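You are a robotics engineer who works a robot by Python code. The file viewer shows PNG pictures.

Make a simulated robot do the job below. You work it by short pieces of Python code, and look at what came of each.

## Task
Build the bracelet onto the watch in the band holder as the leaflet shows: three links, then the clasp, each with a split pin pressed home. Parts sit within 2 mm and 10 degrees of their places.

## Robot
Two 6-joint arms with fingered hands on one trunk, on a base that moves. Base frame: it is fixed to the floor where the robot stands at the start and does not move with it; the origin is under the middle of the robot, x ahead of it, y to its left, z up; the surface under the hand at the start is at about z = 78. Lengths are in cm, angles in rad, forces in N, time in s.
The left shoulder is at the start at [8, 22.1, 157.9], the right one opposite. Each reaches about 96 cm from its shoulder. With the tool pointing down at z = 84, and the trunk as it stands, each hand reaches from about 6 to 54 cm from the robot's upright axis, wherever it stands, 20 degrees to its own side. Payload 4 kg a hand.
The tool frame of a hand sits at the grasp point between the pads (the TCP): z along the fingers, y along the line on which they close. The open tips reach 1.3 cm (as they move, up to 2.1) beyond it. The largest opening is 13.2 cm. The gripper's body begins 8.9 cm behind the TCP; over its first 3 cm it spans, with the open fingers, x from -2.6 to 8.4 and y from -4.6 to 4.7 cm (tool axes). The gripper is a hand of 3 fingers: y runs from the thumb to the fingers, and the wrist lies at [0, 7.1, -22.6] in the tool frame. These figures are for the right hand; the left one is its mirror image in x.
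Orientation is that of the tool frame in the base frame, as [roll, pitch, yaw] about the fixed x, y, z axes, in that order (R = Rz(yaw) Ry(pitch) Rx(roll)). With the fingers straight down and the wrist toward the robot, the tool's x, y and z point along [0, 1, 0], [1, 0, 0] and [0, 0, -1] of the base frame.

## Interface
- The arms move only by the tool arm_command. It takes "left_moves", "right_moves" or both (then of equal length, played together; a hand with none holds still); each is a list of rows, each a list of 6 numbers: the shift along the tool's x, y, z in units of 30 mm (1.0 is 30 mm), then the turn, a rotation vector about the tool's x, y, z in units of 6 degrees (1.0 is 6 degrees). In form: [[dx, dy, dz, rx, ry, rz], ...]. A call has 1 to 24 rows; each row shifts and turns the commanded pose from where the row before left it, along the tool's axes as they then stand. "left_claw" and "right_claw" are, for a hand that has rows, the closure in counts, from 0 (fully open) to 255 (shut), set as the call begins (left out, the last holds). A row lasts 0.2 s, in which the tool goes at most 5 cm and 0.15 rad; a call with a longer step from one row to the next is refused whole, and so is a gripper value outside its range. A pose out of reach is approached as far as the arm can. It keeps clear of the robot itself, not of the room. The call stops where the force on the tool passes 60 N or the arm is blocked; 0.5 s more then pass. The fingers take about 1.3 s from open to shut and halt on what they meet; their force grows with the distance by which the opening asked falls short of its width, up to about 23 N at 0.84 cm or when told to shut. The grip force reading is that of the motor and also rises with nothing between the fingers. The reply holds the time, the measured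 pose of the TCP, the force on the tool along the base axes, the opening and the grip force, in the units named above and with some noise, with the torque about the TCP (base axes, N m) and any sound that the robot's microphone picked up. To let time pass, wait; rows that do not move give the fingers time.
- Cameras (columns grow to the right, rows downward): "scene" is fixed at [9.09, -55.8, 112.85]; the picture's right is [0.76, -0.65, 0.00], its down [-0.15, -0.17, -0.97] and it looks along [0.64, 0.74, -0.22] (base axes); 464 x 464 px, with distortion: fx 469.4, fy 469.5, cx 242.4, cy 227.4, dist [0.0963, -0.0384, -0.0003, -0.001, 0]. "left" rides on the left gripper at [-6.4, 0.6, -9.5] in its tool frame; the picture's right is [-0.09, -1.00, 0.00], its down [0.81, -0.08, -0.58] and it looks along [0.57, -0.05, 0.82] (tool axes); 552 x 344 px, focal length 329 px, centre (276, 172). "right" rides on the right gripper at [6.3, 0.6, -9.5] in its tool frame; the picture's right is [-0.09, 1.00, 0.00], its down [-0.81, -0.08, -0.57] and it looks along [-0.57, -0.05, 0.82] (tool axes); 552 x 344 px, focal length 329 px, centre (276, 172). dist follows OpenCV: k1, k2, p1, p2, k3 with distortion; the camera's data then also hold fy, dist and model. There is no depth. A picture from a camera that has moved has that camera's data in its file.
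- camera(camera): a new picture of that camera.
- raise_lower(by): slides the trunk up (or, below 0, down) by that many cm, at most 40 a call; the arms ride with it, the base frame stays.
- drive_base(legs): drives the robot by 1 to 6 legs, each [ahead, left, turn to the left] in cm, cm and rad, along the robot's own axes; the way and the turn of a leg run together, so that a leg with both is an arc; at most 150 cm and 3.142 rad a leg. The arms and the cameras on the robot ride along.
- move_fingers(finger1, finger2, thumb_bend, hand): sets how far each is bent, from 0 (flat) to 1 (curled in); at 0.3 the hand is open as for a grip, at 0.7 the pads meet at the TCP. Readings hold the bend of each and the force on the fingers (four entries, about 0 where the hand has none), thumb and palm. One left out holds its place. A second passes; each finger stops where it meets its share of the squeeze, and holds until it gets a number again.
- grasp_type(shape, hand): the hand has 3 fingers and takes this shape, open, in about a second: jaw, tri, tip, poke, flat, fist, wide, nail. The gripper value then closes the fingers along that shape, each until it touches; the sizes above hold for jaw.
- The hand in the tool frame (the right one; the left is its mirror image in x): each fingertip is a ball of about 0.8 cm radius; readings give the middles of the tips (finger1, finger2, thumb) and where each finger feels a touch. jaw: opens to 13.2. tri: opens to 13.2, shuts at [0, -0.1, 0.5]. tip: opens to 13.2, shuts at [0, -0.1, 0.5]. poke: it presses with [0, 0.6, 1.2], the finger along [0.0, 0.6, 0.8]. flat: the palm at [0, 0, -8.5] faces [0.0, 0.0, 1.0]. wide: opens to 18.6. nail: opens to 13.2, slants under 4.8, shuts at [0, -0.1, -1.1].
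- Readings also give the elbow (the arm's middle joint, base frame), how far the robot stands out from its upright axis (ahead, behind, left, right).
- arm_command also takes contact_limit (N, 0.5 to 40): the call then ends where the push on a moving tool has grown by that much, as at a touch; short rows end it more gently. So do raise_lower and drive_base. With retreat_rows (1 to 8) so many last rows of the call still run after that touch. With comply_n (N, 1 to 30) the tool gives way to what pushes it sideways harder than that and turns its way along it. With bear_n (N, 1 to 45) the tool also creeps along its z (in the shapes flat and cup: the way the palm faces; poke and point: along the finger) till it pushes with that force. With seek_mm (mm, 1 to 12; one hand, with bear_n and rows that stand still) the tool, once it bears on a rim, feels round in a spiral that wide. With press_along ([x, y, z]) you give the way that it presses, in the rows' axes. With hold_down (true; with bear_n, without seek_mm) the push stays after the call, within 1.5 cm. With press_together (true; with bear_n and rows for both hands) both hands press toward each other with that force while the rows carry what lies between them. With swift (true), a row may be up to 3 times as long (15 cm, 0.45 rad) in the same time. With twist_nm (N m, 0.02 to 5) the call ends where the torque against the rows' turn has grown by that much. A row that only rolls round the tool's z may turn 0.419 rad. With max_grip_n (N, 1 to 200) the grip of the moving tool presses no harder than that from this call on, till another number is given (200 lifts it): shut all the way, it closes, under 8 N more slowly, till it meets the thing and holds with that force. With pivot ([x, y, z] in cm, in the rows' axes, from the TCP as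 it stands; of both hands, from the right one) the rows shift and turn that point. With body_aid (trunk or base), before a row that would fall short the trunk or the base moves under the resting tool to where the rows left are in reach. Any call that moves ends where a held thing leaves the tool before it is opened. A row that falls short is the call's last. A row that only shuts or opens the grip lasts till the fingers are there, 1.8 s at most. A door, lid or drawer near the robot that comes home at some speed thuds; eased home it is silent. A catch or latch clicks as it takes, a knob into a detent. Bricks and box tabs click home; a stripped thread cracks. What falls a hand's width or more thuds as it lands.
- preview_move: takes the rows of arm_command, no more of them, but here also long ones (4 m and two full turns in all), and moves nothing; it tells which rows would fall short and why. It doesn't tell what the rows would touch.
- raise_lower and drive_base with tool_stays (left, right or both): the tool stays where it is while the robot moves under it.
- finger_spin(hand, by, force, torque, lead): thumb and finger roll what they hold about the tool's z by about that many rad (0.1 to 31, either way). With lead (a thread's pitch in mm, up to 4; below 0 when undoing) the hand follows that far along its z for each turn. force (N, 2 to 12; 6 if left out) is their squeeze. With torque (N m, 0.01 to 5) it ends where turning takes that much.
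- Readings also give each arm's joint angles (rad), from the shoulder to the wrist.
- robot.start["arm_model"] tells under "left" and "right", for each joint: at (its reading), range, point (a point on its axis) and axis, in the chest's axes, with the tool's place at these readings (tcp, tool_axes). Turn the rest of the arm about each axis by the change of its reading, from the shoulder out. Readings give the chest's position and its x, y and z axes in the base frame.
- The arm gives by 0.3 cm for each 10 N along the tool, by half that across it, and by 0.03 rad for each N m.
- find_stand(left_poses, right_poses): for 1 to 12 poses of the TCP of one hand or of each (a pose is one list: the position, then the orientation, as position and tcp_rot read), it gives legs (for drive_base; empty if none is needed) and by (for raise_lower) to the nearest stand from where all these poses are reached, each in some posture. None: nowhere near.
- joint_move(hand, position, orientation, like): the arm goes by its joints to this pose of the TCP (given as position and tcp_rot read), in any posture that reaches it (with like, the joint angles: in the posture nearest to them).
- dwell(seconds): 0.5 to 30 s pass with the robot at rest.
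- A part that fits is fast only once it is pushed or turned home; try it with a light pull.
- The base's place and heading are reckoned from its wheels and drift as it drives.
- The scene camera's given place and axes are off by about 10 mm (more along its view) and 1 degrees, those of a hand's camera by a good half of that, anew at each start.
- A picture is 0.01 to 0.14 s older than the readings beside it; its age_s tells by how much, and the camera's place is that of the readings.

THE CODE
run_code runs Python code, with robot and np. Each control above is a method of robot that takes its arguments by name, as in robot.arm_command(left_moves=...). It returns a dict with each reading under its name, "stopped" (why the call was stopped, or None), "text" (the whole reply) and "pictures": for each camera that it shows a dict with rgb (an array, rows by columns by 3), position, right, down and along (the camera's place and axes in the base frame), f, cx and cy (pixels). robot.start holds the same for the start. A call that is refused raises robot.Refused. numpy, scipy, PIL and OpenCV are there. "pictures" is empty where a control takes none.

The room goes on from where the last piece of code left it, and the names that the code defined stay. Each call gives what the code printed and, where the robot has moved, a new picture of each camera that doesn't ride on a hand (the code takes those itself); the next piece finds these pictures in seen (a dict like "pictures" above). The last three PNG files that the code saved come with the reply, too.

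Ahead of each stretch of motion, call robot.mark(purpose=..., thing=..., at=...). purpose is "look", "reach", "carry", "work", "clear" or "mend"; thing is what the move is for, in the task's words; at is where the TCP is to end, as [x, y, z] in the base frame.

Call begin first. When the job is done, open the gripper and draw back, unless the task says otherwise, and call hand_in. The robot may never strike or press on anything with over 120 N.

Request:
begin()

```text
The code runs in /workdir/runs/start0.
clock: 0.0
left_position: [64.22, 16.32, 100.33]
left_tcp_rot: [-3.14, 0.0, 1.572]
left_ft_force: [0.2, 0.1, -0.3]
left_wrist_torque: [0.03, 0.02, -0.02]
left_width: 13.22
left_grip_force: 0.1
left_shape: jaw
left_bend: [0.3, 0.3, 0.3]
left_finger forces: [0.0, 0.0, 0.0, 0.0, 0.0, 0.1]
left_fingertips: [[-1.16, 7.42, 0.5], [1.17, 7.43, 0.48], [0.01, -7.52, 0.38]]
left_joint angles: [-0.091, 0.918, 0.0, 0.314, 0.061, -1.923, 0.091]
left_elbow: [40.21, 19.29, 138.15]
right_position: [61.78, -28.94, 98.56]
right_tcp_rot: [-3.139, 0.0, 1.571]
right_ft_force: [-0.4, 0.0, 0.6]
right_wrist_torque: [0.0, -0.02, -0.01]
right_width: 13.19
right_grip_force: 0.1
right_shape: jaw
right_bend: [0.3, 0.3, 0.3]
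right_finger forces: [0.0, 0.1, 0.0, 0.1, 0.0, 0.0]
right_fingertips: [[1.19, 7.45, 0.44], [-1.19, 7.47, 0.49], [-0.02, -7.49, 0.44]]
right_joint angles: [0.113, 0.749, 0.0, 0.586, -0.08, -2.026, -0.122]
right_elbow: [35.83, -25.25, 133.16]
trunk travel left (down, up): [-83.2, 0.8]
robot x, y, heading: [0.22, -0.27, -0.002]
stands out: [77.0, 29.0, 29.8, 33.3]
chest position: [0.54, -0.07, 157.91]
chest axes: [[1.0, 0.0, -0.0039], [0.0, 1.0, 0.0004], [0.0039, -0.0004, 1.0]]
at 0 s; pictures: scene
```

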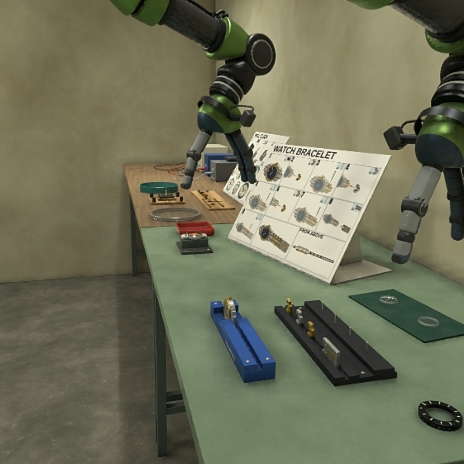

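```python
import numpy as np, cv2
from PIL import Image
print(robot.start.keys())
def save(p,name,scale=2,crop=None):
    im=p['rgb']
    if crop: im=im[crop[1]:crop[3],crop[0]:crop[2]]
    im=cv2.resize(im,None,fx=scale,fy=scale,interpolation=cv2.INTER_CUBIC)
    Image.fromarray(im).save(name)
P={}
for c in ['scene','left','right']:
    r=robot.camera(camera=c)
    p=r['pictures'][c]; P[c]=p
    print({k:v for k,v in p.items() if k!='rgb'})
    save(p,c+'.png',2)
print(robot.start['arm_model'])
print(r['text'])
```

```text
dict_keys(['stopped', 'text', 'clock', 'left_position', 'left_tcp_rot', 'left_ft_force', 'left_wrist_torque', 'left_width', 'left_grip_force', 'left_shape', 'left_bend', 'left_finger forces', 'left_fingertips', 'left_joint angles', 'left_elbow', 'right_position', 'right_tcp_rot', 'right_ft_force', 'right_wrist_torque', 'right_width', 'right_grip_force', 'right_shape', 'right_bend', 'right_finger forces', 'right_fingertips', 'right_joint angles', 'right_elbow', 'trunk travel left (down, up)', 'robot x, y, heading', 'stands out', 'chest position', 'chest axes', 'pictures', 'arm_model'])
{'position': array([  9.09, -55.8 , 112.85]), 'right': array([ 0.758 , -0.6523,  0.    ]), 'down': array([-0.1466, -0.1703, -0.9744]), 'along': array([ 0.6356,  0.7386, -0.2247]), 'f': 469.4, 'cx': 242.4, 'cy': 227.4, 'fy': 469.5, 'dist': array([ 0.0963, -0.0384, -0.0003, -0.001 ,  0.    ]), 'model': 'radial', 'age_s': 0.046}
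{'position': array([ 64.86,  10.07, 109.89]), 'right': array([-9.957e-01, -9.250e-02,  1.000e-04]), 'down': array([-0.0755,  0.8139,  0.576 ]), 'along': array([-0.0533,  0.5736, -0.8174]), 'f': 328.8, 'cx': 276.0, 'cy': 172.0, 'age_s': 0.038}
{'position': array([ 62.4 , -22.56, 107.95]), 'right': array([ 0.9957, -0.0928, -0.0019]), 'down': array([-0.0748, -0.8141,  0.576 ]), 'along': array([-0.0549, -0.5734, -0.8174]), 'f': 328.8, 'cx': 276.0, 'cy': 172.0, 'age_s': 0.017}
{'left': {'at': [-0.08988, 0.91735, 0.0, 0.31381, 0.06126, -1.9237, 0.09023], 'range': [[-1.8675, 1.8675], [-1.15192, 2.16421], [0.0, 0.0], [0.03491, 2.56563], [-2.86234, 2.86234], [-2.00713, 2.00713], [-3.00197, 3.00197]], 'point': [[7.35, 22.14, 10.4], [7.39, 22.14, 0.04], [16.31, 21.34, -6.77], [39.42, 19.25, -19.62], [48.46, 18.44, -26.81], [70.33, 16.46, -34.47], [65.87, 16.46, -39.86]], 'axis': [[-0.0039, 0.0004, 1.0], [-0.0898, -0.996, 0.0], [0.0, 0.0, 0.0], [-0.0898, -0.996, 0.0], [-0.9404, 0.0848, 0.3294], [-0.0696, -0.9959, 0.0578], [0.6375, 0.0001, 0.7704]], 'slides': [False, False, False, False, False, False, False], 'tcp': [63.42, 16.46, -57.08], 'tool_axes': [[0.0001, 1.0, -0.0003], [1.0, -0.0001, 0.0069], [0.0069, -0.0003, -1.0]]}, 'right': {'at': [0.11275, 0.74927, 0.0, 0.58573, -0.08029, -2.02633, -0.122], 'range': [[-1.8675, 1.8675], [-1.15192, 2.16421], [0.0, 0.0], [0.03491, 2.56563], [-2.86234, 2.86234], [-2.00713, 2.00713], [-3.00197, 3.00197]], 'point': [[7.35, -22.02, 10.41], [7.39, -22.03, 0.05], [15.03, -22.89, -8.16], [35.63, -25.22, -24.71], [45.34, -26.32, -30.92], [67.83, -28.86, -36.26], [63.37, -28.87, -41.65]], 'axis': [[0.0039, -0.0004, -1.0], [-0.1125, -0.9937, -0.0001], [0.0, 0.0, 0.0], [-0.1125, -0.9937, -0.0001], [0.9671, -0.1094, -0.2297], [-0.0938, -0.9925, 0.0779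], [-0.6379, -0.0002, -0.7701]], 'slides': [False, False, False, False, False, False, False], 'tcp': [60.91, -28.87, -58.87], 'tool_axes': [[0.0001, 1.0, -0.0003], [1.0, -0.0001, 0.0064], [0.0064, -0.0003, -1.0]]}}
taken
at 0 s; pictures: scene.png, left.png, right.png
```

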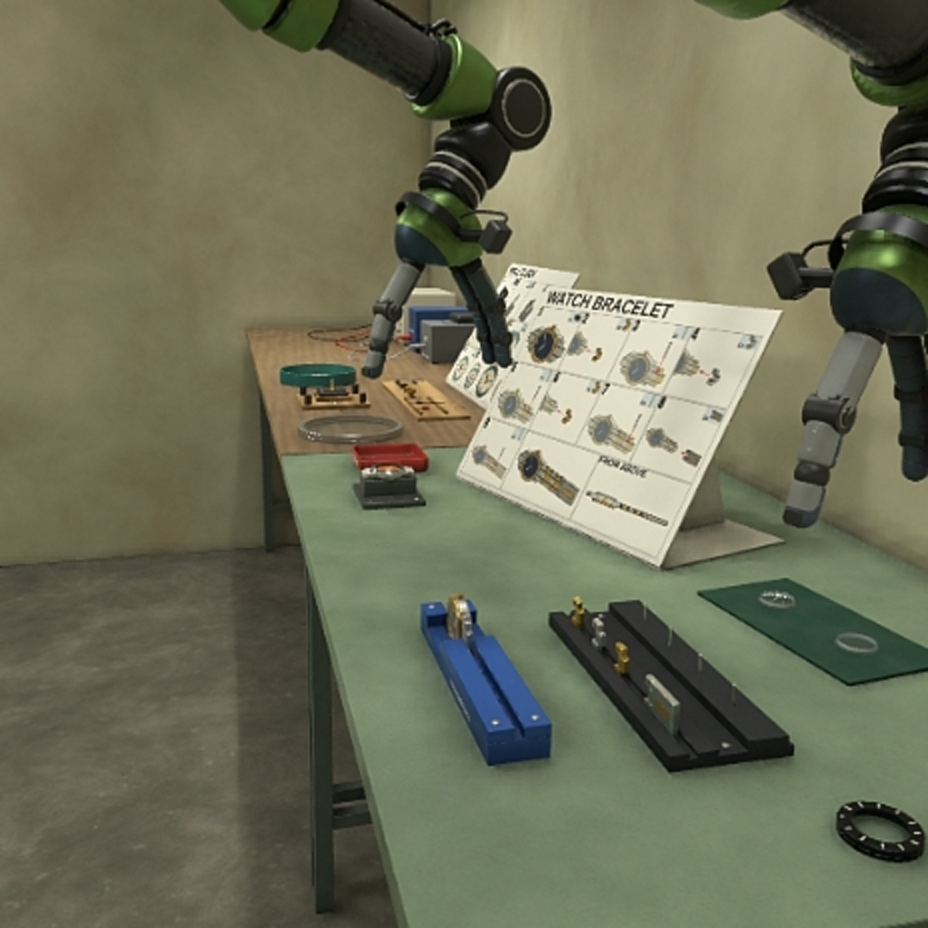

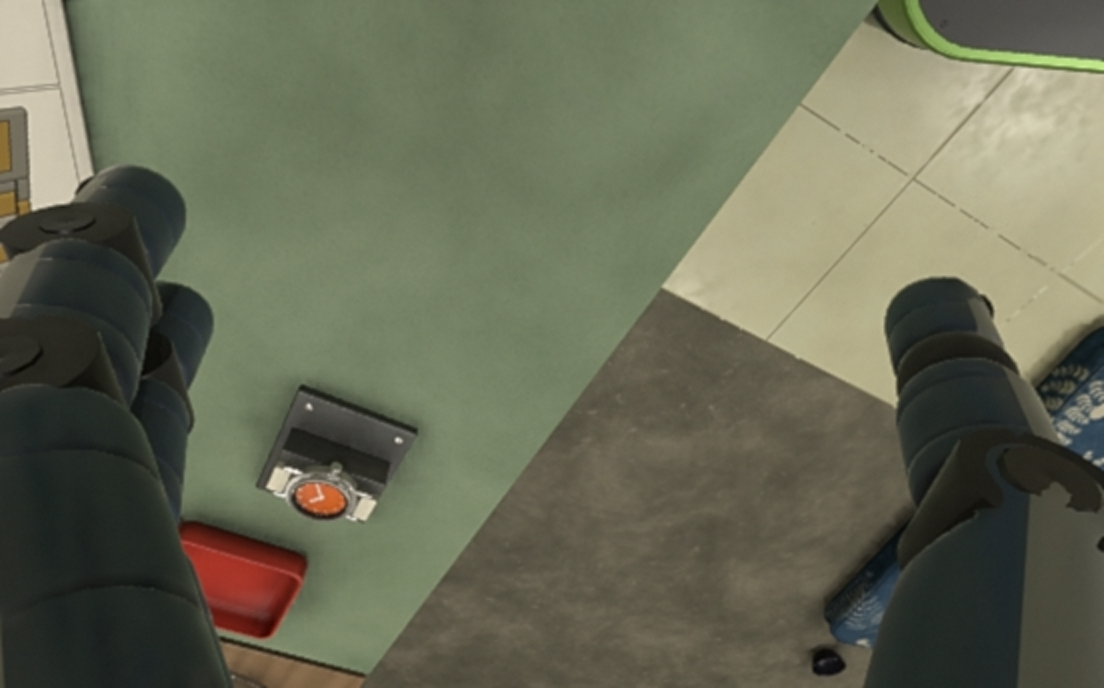

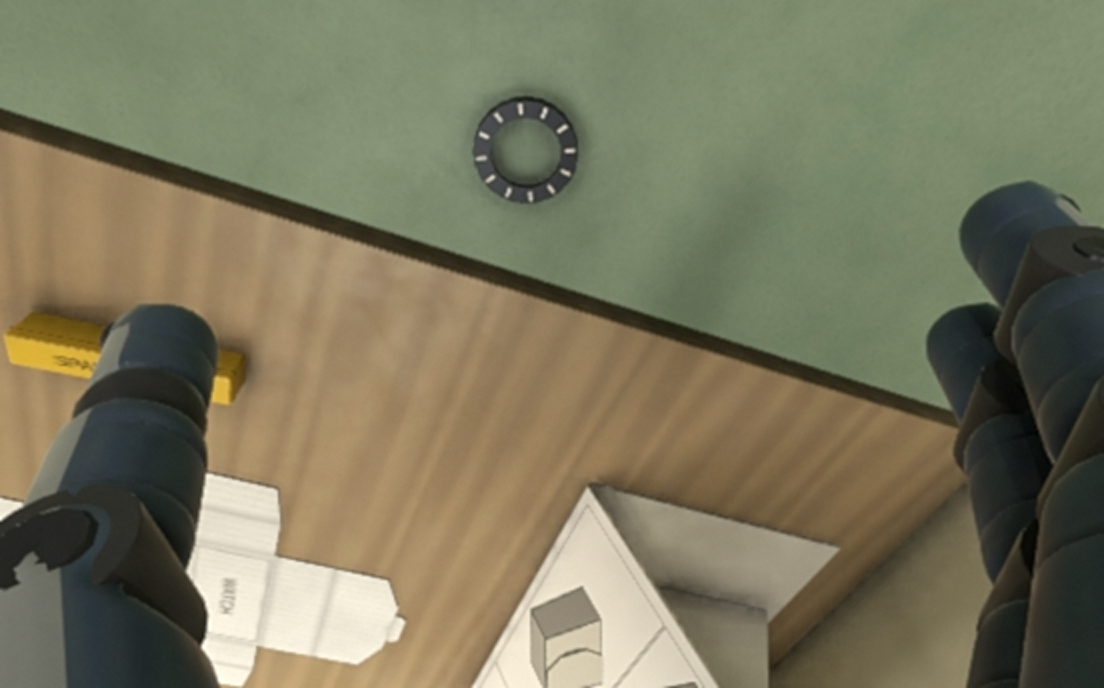

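```python
def avg(c,n=8):
    ims=[];p=None
    for i in range(n):
        p=robot.camera(camera=c)['pictures'][c]; ims.append(p['rgb'].astype(np.float32))
    p=dict(p); p['rgb']=np.clip(np.mean(ims,0),0,255).round().astype(np.uint8); return p
S=avg('scene',12)
save(S,'a.png',6,(220,125,400,295))
save(S,'b.png',6,(200,280,410,400))
print(robot.camera(camera='scene')['text'])
```

```text
taken
at 0 s; pictures: a.png, b.png
```

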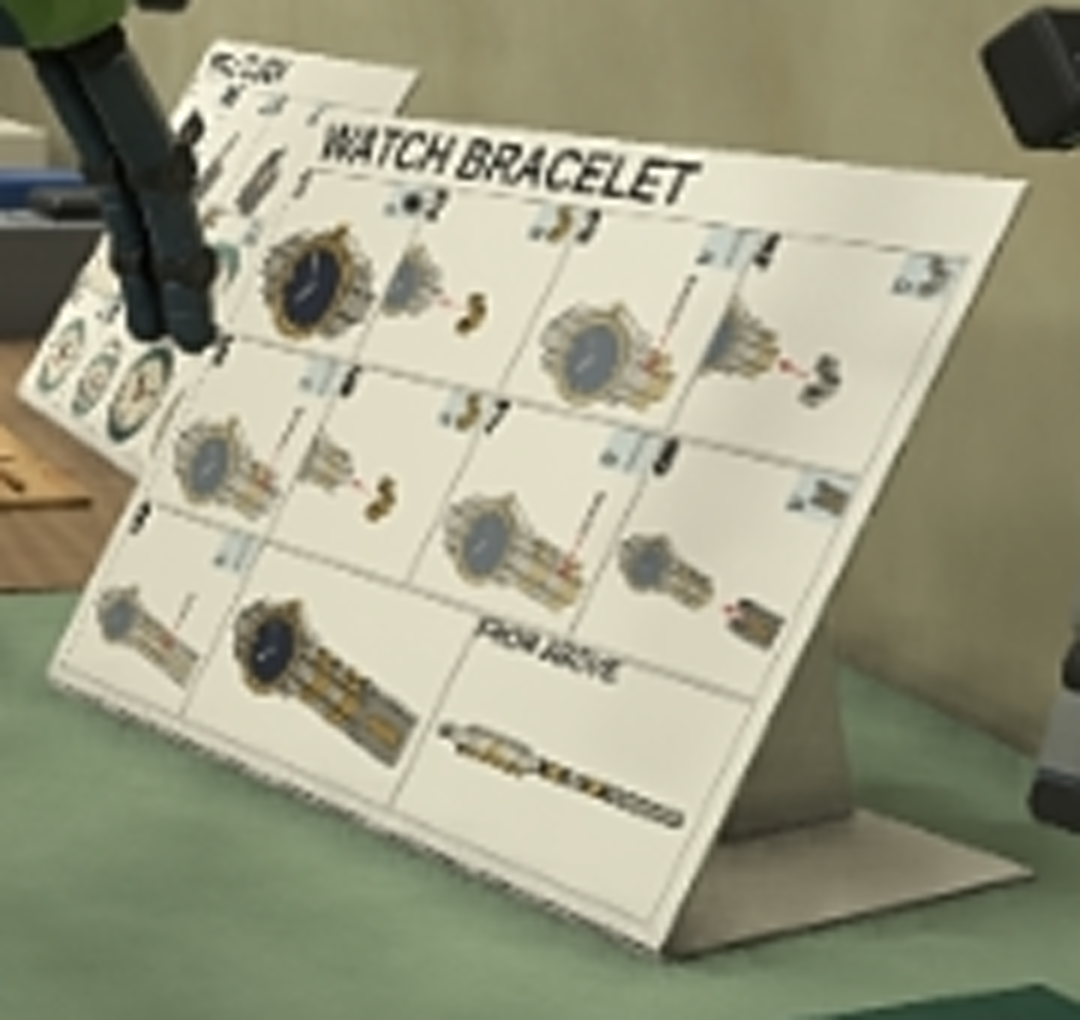

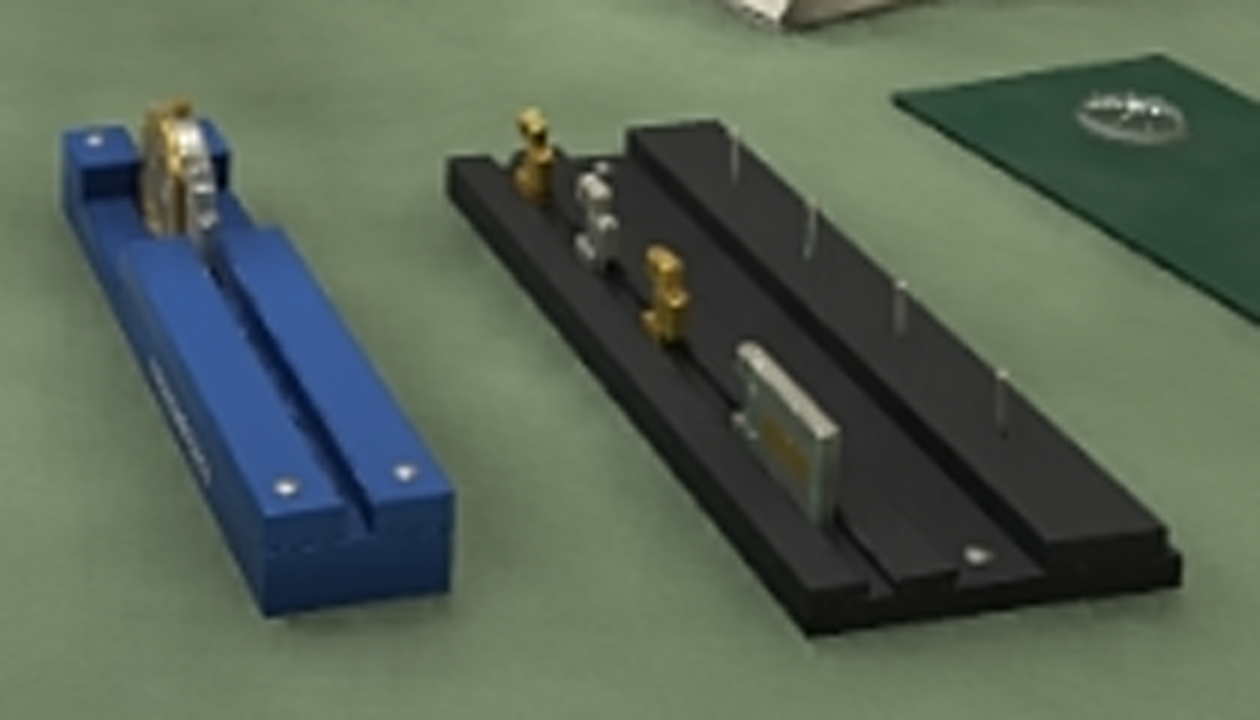

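```python
from scipy.spatial.transform import Rotation as Rot
def ray(p,u,v):
    if 'dist' in p:
        K=np.array([[p['f'],0,p['cx']],[0,p['fy'],p['cy']],[0,0,1]])
        x,y=cv2.undistortPoints(np.array([[[u,v]]],float),K,np.array(p['dist']))[0,0]
    else:
        x,y=(u-p['cx'])/p['f'],(v-p['cy'])/p['f']
    d=np.array(p['right'])*x+np.array(p['down'])*y+np.array(p['along'])
    return np.array(p['position'],float),d/np.linalg.norm(d)
def onz(p,u,v,z):
    o,d=ray(p,u,v); return o+d*(z-o[2])/d[2]
def proj(p,X):
    X=np.array(X,float)-np.array(p['position'])
    c=np.array([X@p['right'],X@p['down'],X@p['along']])
    x,y=c[0]/c[2],c[1]/c[2]
    if 'dist' in p:
        k1,k2,p1,p2,k3=p['dist']; r2=x*x+y*y; s=1+k1*r2+k2*r2*r2
        x,y=x*s+2*p1*x*y+p2*(r2+2*x*x), y*s+p1*(r2+2*y*y)+2*p2*x*y
    return np.array([p['cx']+p['f']*x,p['cy']+p.get('fy',p['f'])*y])
b=lambda x,y:(200+(x+.5)/6-.5,280+(y+.5)/6-.5)
for n,(x,y),z in [('hold near-left bottom',(266,615),78),('hold near-right bottom',(449,592),78),('hold far left bottom',(66,212),78),
  ('tray nl',(808,635),78),('tray nr',(1180,585),78),('tray fl',(448,195),78),
  ('L1',(537,200),79),('L2',(598,268),79),('L3',(668,343),79),('clasp',(825,520),79),
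  ('p1',(737,180),80),('p2',(810,257),80),('p3',(901,335),80),('p4',(1003,432),80),('watch',(180,235),80)]:
    print(n,onz(S,*b(x,y),z).round(1))
a=lambda x,y:(220+(x+.5)/6-.5,125+(y+.5)/6-.5)
print(onz(S,*a(662,955),78),onz(S,*a(48,685),78),onz(S,*a(1032,872),78))
for z in np.arange(78,82,.5): print(z, (proj(S,[*onz(S,*b(266,615),78)[:2],z])-[200,280])*6)
print('ring',onz(P['right'],263,75,78.5),onz(S,440,415,78.5))
for uv in [(140,228),(160,330),(203,463)]: print(onz(S,*uv,78))
```

```text
hold near-left bottom [ 47.  -12.1  78. ]
hold near-right bottom [ 50.8 -14.1  78. ]
hold far left bottom [57.   8.7 78. ]
tray nl [ 55.7 -20.5  78. ]
tray nr [ 63.9 -24.6  78. ]
tray fl [66.7  2.1 78. ]
L1 [66.8 -1.6 79. ]
L2 [64.6 -6.  79. ]
L3 [ 62.6 -10.3  79. ]
clasp [ 58.5 -18.7  79. ]
p1 [70.6 -6.  80. ]
p2 [ 68.  -10.7  80. ]
p3 [ 66.  -15.2  80. ]
p4 [ 63.6 -20.   80. ]
watch [55.7  1.6 80. ]
[86.60363312  5.19120198 78.        ] [94.46127721 50.19789976 78.        ] [105.23727248   2.00958349  78.        ]
78.0 [263.45574962 612.4060452 ]
78.5 [263.48124622 592.06422806]
79.0 [263.50660693 571.67303935]
79.5 [263.53183117 551.23198934]
80.0 [263.55691832 530.74057059]
80.5 [263.58186777 510.19825766]
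81.0 [263.6066789  489.60450692]
81.5 [263.63135107 468.95875626]
ring [ 60.24623021 -32.39091165  78.5       ] [ 59.66495793 -32.81503707  78.5       ]
[81.71843165 79.92100872 78.        ]
[46.79222228  9.3524125  78.        ]
[ 33.93162536 -20.70842023  78.        ]
at 0 s; pictures: none, as the robot has not moved
```

```python
AM=robot.start['arm_model']
def fk(hand,q,full=False):
    m=AM[hand]; R=np.eye(3); t=np.zeros(3); pts=[]
    for i in range(7):
        ax=np.array(m['axis'][i],float); p=np.array(m['point'][i],float)
        pts.append(R@p+t)
        if np.linalg.norm(ax)<.5: continue
        Ri=Rot.from_rotvec(ax/np.linalg.norm(ax)*(q[i]-m['at'][i])).as_matrix()
        t=t+R@(p-Ri@p); R=R@Ri
    T=R@np.array(m['tcp'])+t; RR=R@np.array(m['tool_axes']).T
    return (T,RR,pts) if full else (T,RR)
from scipy.optimize import least_squares
def ik(hand,pos,R,chest,heading=0,q0=None):
    m=AM[hand]; Rc=Rot.from_euler('z',heading).as_matrix()
    p=Rc.T@(np.array(pos)-chest); Rt=Rc.T@R
    idx=[0,1,3,4,5,6]; lo=np.array(m['range'])[idx,0]; hi=np.array(m['range'])[idx,1]
    q0=np.array(m['at'] if q0 is None else q0,float)
    def f(x):
        q=q0.copy(); q[idx]=x; T,RR=fk(hand,q)
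        return np.r_[T-p,30*Rot.from_matrix(RR@Rt.T).as_rotvec()]
    s=least_squares(f,np.clip(q0[idx],lo+1e-3,hi-1e-3),bounds=(lo,hi))
    q=q0.copy(); q[idx]=s.x
    return q,np.linalg.norm(s.fun),np.minimum(s.x-lo,hi-s.x).min()
def Rdown(yaw): return Rot.from_euler('xyz',[np.pi,0,yaw]).as_matrix()
yaw0=np.pi/2-0.448
tg={'L1':(66.8,-1.6,81),'clasp':(59,-17,81),'p1':(70.6,-6,81.5),'p4':(63.6,-20,81.5),'j1':(55,-1,82),'j4':(52,-7,82),'L1up':(66.8,-1.6,88),'p1up':(70.6,-6,88),'j4up':(52,-7,88)}
for hand in ['right','left']:
  for cz in [148,143,138,133]:
    print(hand,cz,[ (k,round(ik(hand,v,Rdown(yaw0),np.array([.5,0,cz]))[1],1),round(ik(hand,v,Rdown(yaw0),np.array([.5,0,cz]))[2],2)) for k,v in tg.items()])
for hand in ['right','left']:
    r=robot.find_stand(**{hand+'_poses':[[*v,np.pi,0,yaw0] for v in tg.values()]})
    print(r['text'])
```

```text
right 148 [('L1', np.float64(7.1), np.float64(0.18)), ('clasp', np.float64(0.5), np.float64(0.18)), ('p1', np.float64(8.8), np.float64(0.18)), ('p4', np.float64(3.2), np.float64(0.18)), ('j1', np.float64(0.0), np.float64(0.3)), ('j4', np.float64(0.0), np.float64(0.11)), ('L1up', np.float64(4.1), np.float64(0.18)), ('p1up', np.float64(6.0), np.float64(0.18)), ('j4up', np.float64(2.0), np.float64(0.0))]
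right 143 [('L1', np.float64(4.9), np.float64(0.18)), ('clasp', np.float64(0.0), np.float64(0.04)), ('p1', np.float64(6.6), np.float64(0.18)), ('p4', np.float64(1.0), np.float64(0.18)), ('j1', np.float64(0.0), np.float64(0.09)), ('j4', np.float64(1.2), np.float64(0.0)), ('L1up', np.float64(2.3), np.float64(0.18)), ('p1up', np.float64(4.2), np.float64(0.18)), ('j4up', np.float64(5.7), np.float64(0.0))]
right 138 [('L1', np.float64(3.0), np.float64(0.18)), ('clasp', np.float64(2.9), np.float64(0.0)), ('p1', np.float64(4.7), np.float64(0.18)), ('p4', np.float64(0.1), np.float64(0.0)), ('j1', np.float64(1.6), np.float64(0.0)), ('j4', np.float64(4.9), np.float64(0.0)), ('L1up', np.float64(0.7), np.float64(0.18)), ('p1up', np.float64(2.7), np.float64(0.18)), ('j4up', np.float64(9.1), np.float64(0.0))]
right 133 [('L1', np.float64(1.3), np.float64(0.18)), ('clasp', np.float64(5.8), np.float64(0.0)), ('p1', np.float64(3.1), np.float64(0.18)), ('p4', np.float64(2.7), np.float64(0.0)), ('j1', np.float64(5.1), np.float64(0.0)), ('j4', np.float64(8.4), np.float64(0.0)), ('L1up', np.float64(0.3), np.float64(0.0)), ('p1up', np.float64(1.3), np.float64(0.1)), ('j4up', np.float64(12.0), np.float64(0.0))]
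left 148 [('L1', np.float64(9.1), np.float64(0.18)), ('clasp', np.float64(9.6), np.float64(0.18)), ('p1', np.float64(12.5), np.float64(0.18)), ('p4', np.float64(13.2), np.float64(0.18)), ('j1', np.float64(1.3), np.float64(0.18)), ('j4', np.float64(1.5), np.float64(0.18)), ('L1up', np.float64(6.2), np.float64(0.18)), ('p1up', np.float64(9.9), np.float64(0.18)), ('j4up', np.float64(0.2), np.float64(0.0))]
left 143 [('L1', np.float64(7.0), np.float64(0.18)), ('clasp', np.float64(7.5), np.float64(0.18)), ('p1', np.float64(10.5), np.float64(0.18)), ('p4', np.float64(11.2), np.float64(0.18)), ('j1', np.float64(0.0), np.float64(0.01)), ('j4', np.float64(0.0), np.float64(0.04)), ('L1up', np.float64(4.4), np.float64(0.15)), ('p1up', np.float64(8.2), np.float64(0.18)), ('j4up', np.float64(3.0), np.float64(0.0))]
left 138 [('L1', np.float64(5.1), np.float64(0.18)), ('clasp', np.float64(5.6), np.float64(0.18)), ('p1', np.float64(8.7), np.float64(0.18)), ('p4', np.float64(9.4), np.float64(0.18)), ('j1', np.float64(2.8), np.float64(0.0)), ('j4', np.float64(2.5), np.float64(0.0)), ('L1up', np.float64(2.9), np.float64(0.06)), ('p1up', np.float64(6.7), np.float64(0.12)), ('j4up', np.float64(4.7), np.float64(0.0))]
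left 133 [('L1', np.float64(3.4), np.float64(0.1)), ('clasp', np.float64(4.0), np.float64(0.12)), ('p1', np.float64(7.1), np.float64(0.14)), ('p4', np.float64(7.9), np.float64(0.17)), ('j1', np.float64(4.6), np.float64(0.0)), ('j4', np.float64(4.3), np.float64(0.0)), ('L1up', np.float64(1.6), np.float64(0.0)), ('p1up', np.float64(5.5), np.float64(0.03)), ('j4up', np.float64(6.4), np.float64(0.0))]
legs: [[37.5, 7.5, 0.0], [0.0, 0.0, 0.262]]
by: 0.0
legs: None
by: None
at 0 s; pictures: scene
```

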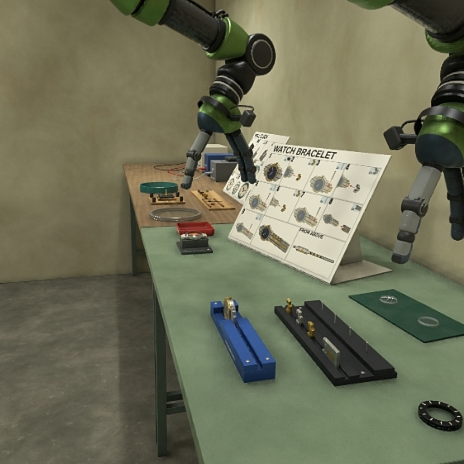

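```python
for uv in [(438,5),(445,18),(470,30),(551,37)]:
    print('base',[onz(P['left'],*uv,z).round(0) for z in (10,20,30)])
print('leg',onz(S,162,455,0))
print('table edge L',[onz(P['left'],*uv,78).round(1) for uv in [(185,335),(332,144),(437,3)]])
print('table edge R',[onz(P['right'],*uv,78).round(1) for uv in [(0,55),(470,206)]], onz(P['right'],295,243,78))
def ev(hand,chest,head,yaw,q0=None):
    out=[]
    for k,v in tg.items():
        q,e,m=ik(hand,v,Rdown(yaw),np.array(chest),head,q0); out.append((k,round(float(e),1),round(float(m),2)))
    return out,q.round(2)
for cz in [158,153,148,143,138]:
    for q0 in ([.3,.7,0,.6,1,-.8,2],[.3,.7,0,.6,-1,-.8,-2],[.3,.7,0,.6,1,-.8,-2],[.3,.7,0,.6,-1,-.8,2]):
        o,q=ev('right',[.5,0,cz],0,yaw0-np.pi,q0)
        print('flip',cz,max(x[1] for x in o),min(x[2] for x in o),q)
for bx,by,h in [(0,0,.6),(0,0,.9),(13,27,-.448),(16,20,0),(14,14,0),(12,20,0),(15,10,0.2),(10,10,0.3),(20,25,0)]:
    for cz in [158,155,152,149]:
        o,q=ev('right',[bx,by,cz],h,yaw0)
        print(bx,by,h,cz,max(x[1] for x in o),min(x[2] for x in o),q)
src=np.float32([a(322,110),a(1028,183),a(662,955),a(48,685)])
H=cv2.getPerspectiveTransform(src,np.float32([[0,0],[1400,0],[1400,900],[0,900]]))
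Image.fromarray(cv2.warpPerspective(S['rgb'],H,(1400,900),flags=cv2.INTER_LANCZOS4)).save('a.png')
```

```text
base [array([19., 20., 10.]), array([24., 19., 20.]), array([28., 18., 30.])]
base [array([16., 23., 10.]), array([21., 22., 20.]), array([26., 21., 30.])]
base [array([ 8., 26., 10.]), array([14., 24., 20.]), array([19., 23., 30.])]
base [array([-16.,  25.,  10.]), array([-8., 24., 20.]), array([ 0., 22., 30.])]
leg [8.12361964e+01 7.01895835e+01 1.42108547e-14]
table edge L [array([75.9, 70.2, 78. ]), array([56.9, 28.1, 78. ]), array([50.5, 13.2, 78. ])]
table edge R [array([ 37. , -28.6,  78. ]), array([ 83.1, -50.7,  78. ])] [ 61.81603464 -55.16422076  78.        ]
flip 158 7.7 0.0 [-0.47  0.73  0.    0.03  2.13  0.7   1.69]
flip 158 7.6 0.18 [-0.45  0.14  0.    1.21 -0.65 -0.98 -1.98]
flip 158 7.6 0.18 [-0.45  0.14  0.    1.21 -0.65 -0.98 -1.98]
flip 158 17.6 0.0 [-0.04  0.06  0.    1.06  0.51 -0.32  3.  ]
flip 153 10.8 0.0 [-0.48  0.81  0.    0.03  2.24  0.8   1.56]
flip 153 4.5 0.18 [-0.45  0.11  0.    1.41 -0.59 -1.11 -2.09]
flip 153 4.5 0.18 [-0.45  0.11  0.    1.41 -0.59 -1.11 -2.09]
flip 153 18.9 0.0 [ 0.01 -0.06  0.    1.39  0.45 -0.53  3.  ]
flip 148 13.5 0.0 [-0.48  0.88  0.    0.03  2.32  0.91  1.43]
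flip 148 1.7 0.18 [-0.45  0.09  0.    1.57 -0.56 -1.24 -2.17]
flip 148 1.7 0.18 [-0.45  0.09  0.    1.57 -0.56 -1.24 -2.17]
flip 148 20.0 0.0 [ 0.03 -0.11  0.    1.61  0.4  -0.69  3.  ]
flip 143 20.9 0.0 [ 0.05 -0.13  0.    1.79  0.36 -0.84  3.  ]
flip 143 0.0 0.51 [-0.45  0.1   0.    1.7  -0.54 -1.36 -2.25]
flip 143 0.0 0.51 [-0.45  0.1   0.    1.7  -0.54 -1.36 -2.25]
flip 143 22.3 0.0 [ 0.05 -0.13  0.    1.79  0.36 -0.84  3.  ]
flip 138 21.8 0.0 [ 0.06 -0.12  0.    1.93  0.31 -0.99  3.  ]
flip 138 0.0 0.48 [-0.45  0.13  0.    1.82 -0.53 -1.48 -2.33]
flip 138 0.0 0.48 [-0.45  0.13  0.    1.82 -0.53 -1.48 -2.33]
flip 138 23.5 0.0 [ 0.06 -0.12  0.    1.93  0.31 -0.99  3.  ]
0 0 0.6 158 6.3 0.04 [ 0.5   0.09  0.    1.28  0.37 -1.97  0.58]
0 0 0.6 155 4.6 0.0 [ 0.49  0.06  0.    1.38  0.38 -2.01  0.62]
0 0 0.6 152 3.4 0.0 [ 0.48  0.02  0.    1.48  0.4  -2.01  0.67]
0 0 0.6 149 5.4 0.0 [ 0.46 -0.02  0.    1.58  0.41 -2.01  0.72]
0 0 0.9 158 4.2 0.0 [ 0.96 -0.01  0.    1.38  0.27 -2.01  0.43]
0 0 0.9 155 2.8 0.0 [ 0.94 -0.05  0.    1.48  0.28 -2.01  0.46]
0 0 0.9 152 4.9 0.0 [ 0.93 -0.1   0.    1.59  0.29 -2.01  0.5 ]
0 0 0.9 149 6.9 0.0 [ 0.91 -0.15  0.    1.7   0.31 -2.01  0.54]
13 27 -0.448 158 12.2 0.09 [-0.17  0.43  0.    0.79  0.11 -1.92  0.17]
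13 27 -0.448 155 10.6 0.0 [-0.17  0.4   0.    0.92  0.12 -2.01  0.18]
13 27 -0.448 152 9.1 0.0 [-0.17  0.43  0.    0.91  0.12 -2.01  0.19]
13 27 -0.448 149 7.7 0.0 [-0.17  0.47  0.    0.87  0.13 -2.01  0.2 ]
16 20 0 158 3.5 0.0 [ 0.22 -0.04  0.    1.39  0.16 -2.01  0.25]
16 20 0 155 3.8 0.0 [ 0.21 -0.08  0.    1.5   0.17 -2.01  0.27]
16 20 0 152 5.9 0.0 [ 0.2  -0.14  0.    1.6   0.18 -2.01  0.3 ]
16 20 0 149 7.9 0.0 [ 0.19 -0.19  0.    1.72  0.19 -2.01  0.32]
14 14 0 158 4.5 0.0 [ 0.05  0.    0.    1.37  0.28 -2.01  0.43]
14 14 0 155 2.8 0.0 [ 0.04 -0.04  0.    1.47  0.29 -2.01  0.47]
14 14 0 152 4.9 0.0 [ 0.02 -0.09  0.    1.57  0.3  -2.01  0.51]
14 14 0 149 6.9 0.0 [ 0.   -0.13  0.    1.68  0.31 -2.01  0.55]
12 20 0 158 5.9 0.0 [ 0.2   0.08  0.    1.26  0.18 -2.01  0.27]
12 20 0 155 4.2 0.0 [ 0.19  0.04  0.    1.36  0.18 -2.01  0.29]
12 20 0 152 5.7 0.0 [ 0.18 -0.01  0.    1.46  0.19 -2.01  0.32]
12 20 0 149 7.9 0.0 [ 0.17 -0.06  0.    1.58  0.2  -2.01  0.34]
15 10 0.2 158 1.4 0.0 [ 0.2  -0.14  0.    1.52  0.31 -2.01  0.5 ]
15 10 0.2 155 2.3 0.0 [ 0.18 -0.19  0.    1.63  0.33 -2.01  0.54]
15 10 0.2 152 4.2 0.0 [ 0.15 -0.23  0.    1.73  0.34 -2.01  0.58]
15 10 0.2 149 6.0 0.0 [ 0.13 -0.28  0.    1.83  0.36 -2.01  0.63]
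10 10 0.3 158 3.2 0.0 [ 0.33 -0.06  0.    1.44  0.29 -2.01  0.46]
10 10 0.3 155 2.7 0.0 [ 0.31 -0.1   0.    1.54  0.3  -2.01  0.49]
10 10 0.3 152 4.7 0.0 [ 0.3  -0.15  0.    1.64  0.32 -2.01  0.53]
10 10 0.3 149 6.6 0.0 [ 0.28 -0.2   0.    1.75  0.33 -2.01  0.57]
20 25 0 158 2.0 0.0 [ 0.4  -0.1   0.    1.46  0.03 -2.01  0.06]
20 25 0 155 4.2 0.0 [ 0.4  -0.16  0.    1.56  0.04 -2.01  0.06]
20 25 0 152 6.3 0.0 [ 0.39 -0.21  0.    1.67  0.04 -2.01  0.07]
20 25 0 149 8.2 0.0 [ 0.39 -0.27  0.    1.78  0.04 -2.01  0.07]
at 0 s; pictures: a.png
```

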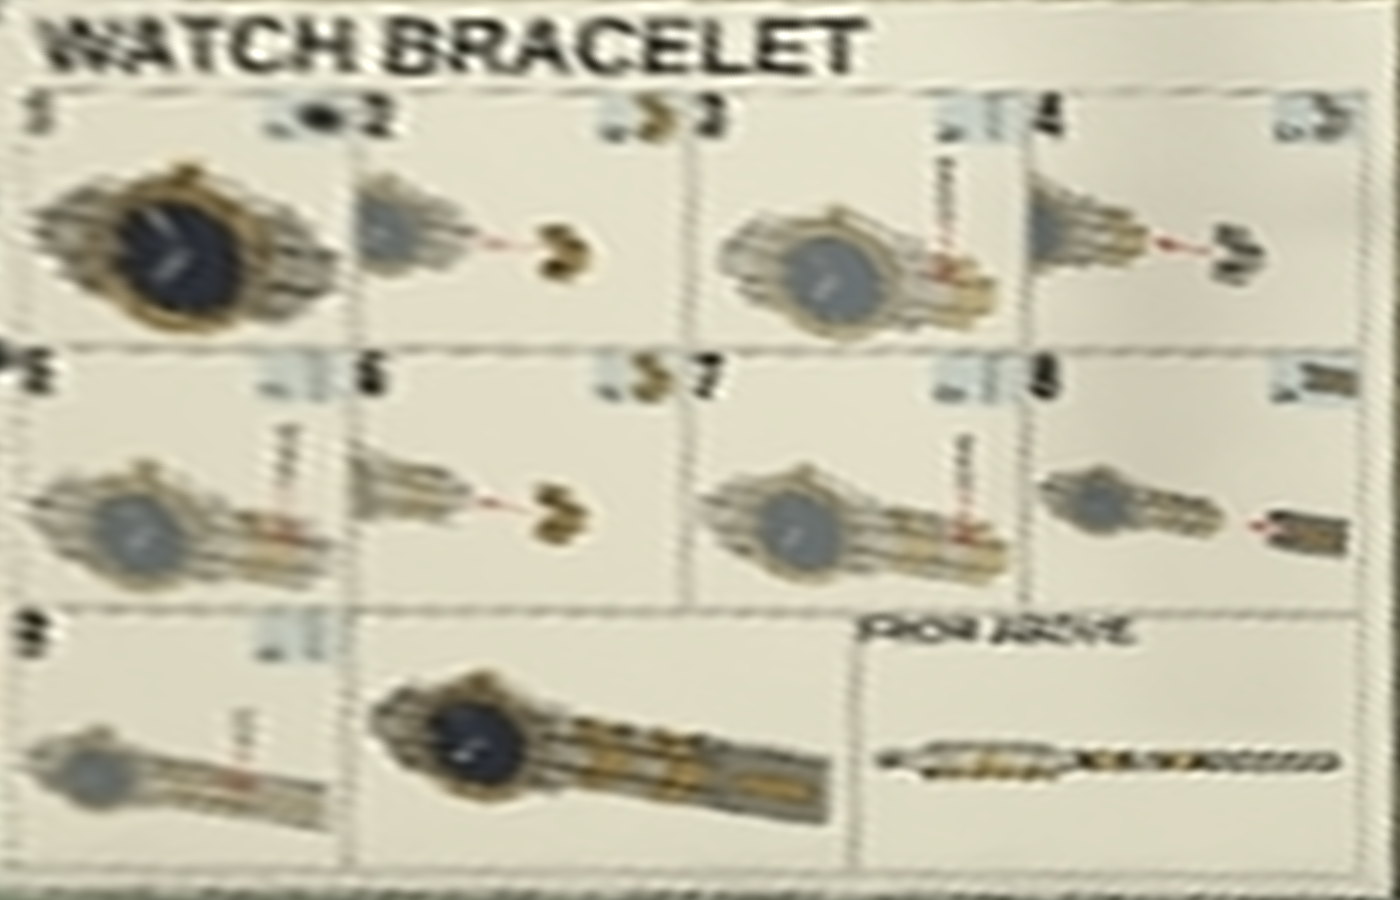

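```python
from scipy.spatial.transform import Slerp
last=robot.start
def pose(hand,r=None):
    r=r or last
    return np.array(r[hand+'_position'],float),Rot.from_euler('xyz',r[hand+'_tcp_rot']).as_matrix()
def rows_of(poses):
    out=[]
    for (p0,R0),(p1,R1) in zip(poses[:-1],poses[1:]):
        out.append([*(R0.T@(p1-p0)/3),*(Rot.from_matrix(R0.T@R1).as_rotvec()/np.radians(6))])
    return [[float(x) for x in r] for r in out]
def line(A,B,n,ease=0.0):
    s=np.linspace(0,1,n+1); s=(1-ease)*s+ease*(3*s*s-2*s**3)
    sl=Slerp([0,1],Rot.from_matrix([A[1],B[1]]))
    return [(A[0]+(B[0]-A[0])*t,sl(min(t,1)).as_matrix()) for t in s]
ang=np.radians(64.3); g=np.array([np.cos(ang),np.sin(ang),0]); n=np.array([g[1],-g[0],0]); Z=np.array([0,0,1.])
yawF=ang+np.pi
RF=Rdown(yawF)
print(RF.round(2))
def Rleft(az,up):
    v=np.array([np.cos(az)*np.cos(up),np.sin(az)*np.cos(up),np.sin(up)]); y=np.array([-np.sin(az),np.cos(az),0]); x=np.cross(y,v)
    return np.array([x,y,v]).T
W=np.array([54,-3,81.5])
for cz in [143,140,137]:
  for az in [-26,-35,-45]:
    for up in [0,10,15]:
        R=Rleft(np.radians(az),np.radians(up)); p=W-7*np.array([np.cos(np.radians(az)),np.sin(np.radians(az)),0])+Z*2
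        q,e,m=ik('left',p,R,np.array([.5,0,cz]),0,[0,0.2,0,.8,1,.5,0])
        pts=fk('left',q,True)[2]
        print(cz,az,up,round(e,2),round(m,2),q.round(2),(pts[3]+[.5,0,cz]).round(0),(pts[5]+[.5,0,cz]).round(0))
for k,v in tg.items():
    q,e,m=ik('right',v,RF,np.array([.5,0,140]),0,[-.45,.1,0,1.7,-.5,-1.4,-2.2]); pts=fk('right',q,True)[2]
    print(k,q.round(2),(pts[3]+[.5,0,140]).round(0),(pts[5]+[.5,0,140]).round(0))
```

```text
[[-0.43 -0.9  -0.  ]
 [-0.9   0.43  0.  ]
 [-0.    0.   -1.  ]]
143 -26 0 0.0 0.56 [-0.25 -0.19  0.    1.17 -1.16  1.02  2.44] [  5.  23. 105.] [31. 16. 84.]
143 -26 10 0.0 0.81 [-0.26 -0.08  0.    0.91 -0.99  1.2   2.13] [  9.  22. 105.] [31. 16. 80.]
143 -26 15 0.0 0.7 [-0.26  0.    0.    0.73 -0.93  1.31  1.98] [ 12.  21. 106.] [31. 16. 78.]
143 -35 0 0.0 0.47 [-0.09 -0.12  0.    1.11 -1.37  1.28  2.53] [  7.  22. 105.] [34. 20. 84.]
143 -35 10 0.0 0.6 [-0.1  -0.    0.    0.83 -1.23  1.41  2.23] [ 12.  22. 106.] [34. 20. 80.]
143 -35 15 0.0 0.51 [-0.11  0.09  0.    0.62 -1.17  1.5   2.06] [ 15.  21. 106.] [34. 19. 78.]
143 -45 0 0.0 0.45 [ 0.03 -0.    0.    0.99 -1.54  1.52  2.56] [ 12.  22. 106.] [38. 23. 84.]
143 -45 10 0.0 0.39 [ 0.02  0.13  0.    0.65 -1.43  1.62  2.24] [ 17.  22. 106.] [38. 23. 80.]
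143 -45 15 0.11 0.18 [ 0.01  0.33  0.    0.21 -1.41  1.71  1.96] [ 24.  22. 109.] [39. 22. 78.]
140 -26 0 0.0 0.45 [-0.25 -0.24  0.    1.33 -1.22  0.99  2.55] [  3.  23. 103.] [31. 16. 84.]
140 -26 10 0.0 0.76 [-0.26 -0.16  0.    1.11 -1.03  1.13  2.25] [  6.  23. 102.] [31. 16. 80.]
140 -26 15 0.0 0.78 [-0.26 -0.1   0.    0.98 -0.96  1.23  2.1 ] [  8.  22. 102.] [31. 16. 78.]
140 -35 0 0.0 0.36 [-0.09 -0.18  0.    1.27 -1.4   1.26  2.64] [  5.  22. 102.] [34. 20. 84.]
140 -35 10 0.0 0.64 [-0.1  -0.09  0.    1.04 -1.25  1.37  2.36] [  8.  22. 102.] [34. 20. 80.]
140 -35 15 0.0 0.57 [-0.11 -0.03  0.    0.9  -1.19  1.44  2.22] [ 11.  22. 102.] [34. 19. 78.]
140 -45 0 0.0 0.33 [ 0.03 -0.07  0.    1.16 -1.54  1.52  2.67] [  9.  22. 102.] [38. 23. 84.]
140 -45 10 0.0 0.41 [ 0.02  0.03  0.    0.92 -1.43  1.6   2.4 ] [ 13.  22. 103.] [38. 23. 80.]
140 -45 15 0.0 0.35 [ 0.01  0.1   0.    0.75 -1.38  1.66  2.25] [ 15.  22. 103.] [39. 22. 78.]
137 -26 0 0.0 0.34 [-0.25 -0.29  0.    1.47 -1.28  0.96  2.66] [  1.  24. 100.] [31. 16. 84.]
137 -26 10 0.0 0.65 [-0.26 -0.22  0.    1.28 -1.08  1.08  2.35] [  4.  23. 100.] [31. 16. 80.]
137 -26 15 0.0 0.79 [-0.26 -0.17  0.    1.16 -1.    1.16  2.21] [ 5. 23. 99.] [31. 16. 78.]
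137 -35 0 0.0 0.26 [-0.09 -0.22  0.    1.41 -1.44  1.24  2.74] [  4.  23. 100.] [34. 20. 84.]
137 -35 10 0.0 0.53 [-0.1  -0.15  0.    1.22 -1.28  1.33  2.47] [ 6. 22. 99.] [34. 20. 80.]
137 -35 15 0.0 0.61 [-0.11 -0.1   0.    1.1  -1.21  1.39  2.33] [ 8. 22. 99.] [34. 19. 78.]
137 -45 0 0.0 0.23 [ 0.03 -0.11  0.    1.31 -1.55  1.51  2.77] [ 8. 22. 99.] [38. 23. 84.]
137 -45 10 0.0 0.43 [ 0.02 -0.04  0.    1.11 -1.42  1.58  2.52] [10. 22. 99.] [38. 23. 80.]
137 -45 15 0.0 0.38 [ 0.01  0.01  0.    0.98  1.77 -1.63 -0.75] [ 12.  22. 100.] [39. 22. 78.]
L1 [-0.42  0.58  0.    0.88 -0.6  -1.06 -2.08] [ 30. -12. 111.] [ 60.   1. 104.]
clasp [-0.18  0.19  0.    1.47 -0.43 -1.11 -2.43] [ 19. -20. 104.] [ 53. -14. 104.]
p1 [-0.33  0.67  0.    0.75 -0.58 -0.96 -2.14] [ 33. -14. 113.] [ 64.  -3. 104.]
p4 [-0.1   0.31  0.    1.32 -0.4  -1.05 -2.5 ] [ 23. -20. 106.] [ 57. -17. 104.]
j1 [-0.54  0.25  0.    1.43 -0.59 -1.3  -2.11] [ 19. -15. 105.] [ 49.   2. 105.]
j4 [-0.45  0.1   0.    1.62 -0.55 -1.29 -2.21] [ 15. -19. 103.] [ 46.  -4. 105.]
L1up [-0.42  0.56  0.    1.13 -0.54 -1.24 -2.21] [ 29. -13. 110.] [ 60.   1. 111.]
p1up [-0.33  0.62  0.    1.01 -0.51 -1.16 -2.27] [ 32. -14. 112.] [ 64.  -3. 111.]
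j4up [-0.45  0.12  0.    1.78 -0.53 -1.43 -2.3 ] [ 15. -19. 103.] [ 46.  -4. 111.]
at 0 s; pictures: none, as the robot has not moved
```

```python
DZ=17
RL=Rleft(np.radians(-25.7),np.radians(8)); pL=W-7.5*n; pL[2]=84.0
pR=np.array([66.8,-1.6,91.0])-1.5*g
N=22
pathL=line(pose('left'),(pL+Z*DZ,RL),N,0.4); pathR=line(pose('right'),(pR+Z*DZ,RF),N,0.4)
ch=np.array(robot.start['chest position'])
ql=robot.start['left_joint angles']; qr=robot.start['right_joint angles']
for (a1,b1),(a2,b2) in zip(pathL,pathR):
    ql,e1,m1=ik('left',a1,b1,ch,0,ql); qr,e2,m2=ik('right',a2,b2,ch,0,qr)
    print(ql.round(2),round(e1,1),qr.round(2),round(e2,1),np.linalg.norm(a1-a2).round(0),np.linalg.norm(fk('left',ql,True)[2][5]-fk('right',qr,True)[2][5]).round(0))
rl,rr=rows_of(pathL),rows_of(pathR)
print(np.linalg.norm(np.array(rl)[:,3:],axis=1).max()*.1047,np.linalg.norm(np.array(rr)[:,3:],axis=1).max()*.1047)
print(robot.preview_move(left_moves=rl,right_moves=rr)['text'])
```

```text
[-0.09  0.96  0.    0.21  0.06 -1.87  0.09] 0.5 [ 0.11  0.81  0.    0.45 -0.08 -1.96 -0.12] 0.0 45.0 45.0
[-0.08  0.84  0.    0.46  0.11 -1.97  0.1 ] 0.0 [ 0.09  0.8   0.    0.49 -0.12 -1.98 -0.18] 0.0 44.0 45.0
[-0.07  0.75  0.    0.62  0.17 -2.01  0.11] 0.3 [ 0.06  0.78  0.    0.53 -0.17 -1.99 -0.25] 0.0 43.0 44.0
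[-0.06  0.69  0.    0.73  0.23 -2.01  0.12] 0.9 [ 0.04  0.76  0.    0.57 -0.22 -2.01 -0.34] 0.0 41.0 43.0
[-0.04  0.6   0.    0.87  0.3  -2.01  0.14] 1.2 [ 0.01  0.75  0.    0.6  -0.28 -2.01 -0.43] 0.1 39.0 42.0
[-0.03  0.51  0.    1.02  0.38 -2.01  0.16] 1.0 [-0.03  0.73  0.    0.65 -0.34 -2.01 -0.53] 0.1 37.0 41.0
[-0.01  0.43  0.    1.15  0.46 -2.01  0.19] 0.4 [-0.06  0.71  0.    0.71 -0.4  -2.01 -0.64] 0.0 35.0 41.0
[ 0.    0.36  0.    1.25  0.54 -1.98  0.2 ] 0.0 [-0.09  0.69  0.    0.76 -0.46 -1.99 -0.75] 0.0 33.0 40.0
[ 0.02  0.29  0.    1.32  0.62 -1.93  0.2 ] 0.0 [-0.13  0.67  0.    0.81 -0.52 -1.97 -0.87] 0.0 31.0 39.0
[ 0.03  0.22  0.    1.38  0.69 -1.86  0.19] 0.0 [-0.16  0.65  0.    0.85 -0.57 -1.94 -0.99] 0.0 29.0 39.0
[ 0.05  0.15  0.    1.43  0.77 -1.79  0.17] 0.0 [-0.19  0.64  0.    0.9  -0.61 -1.9  -1.1 ] 0.0 28.0 38.0
[ 0.05  0.09  0.    1.47  0.85 -1.71  0.14] 0.0 [-0.22  0.62  0.    0.95 -0.65 -1.85 -1.22] 0.0 26.0 38.0
[ 0.06  0.03  0.    1.49  0.93 -1.63  0.1 ] 0.0 [-0.25  0.6   0.    0.99 -0.67 -1.8  -1.33] 0.0 24.0 38.0
[ 0.06 -0.03  0.    1.5   1.02 -1.55  0.04] 0.0 [-0.28  0.58  0.    1.04 -0.69 -1.75 -1.44] 0.0 23.0 39.0
[ 0.05 -0.08  0.    1.49  1.11 -1.46 -0.02] 0.0 [-0.3   0.57  0.    1.07 -0.7  -1.69 -1.55] 0.0 21.0 39.0
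[ 0.04 -0.12  0.    1.48  1.21 -1.38 -0.11] 0.0 [-0.33  0.56  0.    1.11 -0.7  -1.63 -1.65] 0.0 20.0 40.0
[ 0.01 -0.15  0.    1.45  1.32 -1.31 -0.2 ] 0.0 [-0.34  0.55  0.    1.14 -0.69 -1.57 -1.76] 0.0 20.0 41.0
[-0.02 -0.18  0.    1.41  1.44 -1.24 -0.3 ] 0.0 [-0.36  0.54  0.    1.17 -0.67 -1.52 -1.85] 0.0 19.0 42.0
[-0.06 -0.19  0.    1.36  1.57 -1.19 -0.41] 0.0 [-0.37  0.53  0.    1.19 -0.65 -1.47 -1.95] 0.0 19.0 43.0
[-0.1  -0.2   0.    1.31  1.7  -1.15 -0.52] 0.0 [-0.38  0.53  0.    1.21 -0.62 -1.42 -2.04] 0.0 19.0 44.0
[-0.15 -0.2   0.    1.26  1.84 -1.12 -0.64] 0.0 [-0.39  0.52  0.    1.23 -0.59 -1.37 -2.12] 0.0 20.0 45.0
[-0.2  -0.2   0.    1.2   1.97 -1.11 -0.75] 0.0 [-0.4   0.52  0.    1.24 -0.56 -1.34 -2.2 ] 0.0 20.0 46.0
[-0.26 -0.19  0.    1.15  2.09 -1.1  -0.86] 0.0 [-0.41  0.52  0.    1.24 -0.52 -1.31 -2.27] 0.0 20.0 47.0
0.10696118003501671 0.1466521801486102
left hand would fall short: row 2, 3, 4, 5, 6, 7, 8, 9, 10, 11, 12, 13, 14, 15, 16, 17, 18, 19 (row 2: joint 5 at its end (1 is at the shoulder); short by 0.9 cm and 0.07 rad; another posture of the arm reaches the last pose; with body_aid the robot looks for a place from which the rows are in reach)
right hand would fall short: row 2 (row 2: joint 5 at its end (1 is at the shoulder); short by 0.5 cm and 0.052 rad; another posture of the arm reaches the last pose; with body_aid the robot looks for a place from which the rows are in reach)
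left fingertips at the last pose, as now bent (base frame): [[50.3, 6.9, 102.5], [50.6, 6.8, 100.1], [43.9, -6.5, 101.3]]
right fingertips at the last pose, as now bent (base frame): [[58.6, -0.8, 107.7], [59.6, 1.4, 107.7], [72.5, -6.2, 107.8]]
at 0 s; pictures: scene
```

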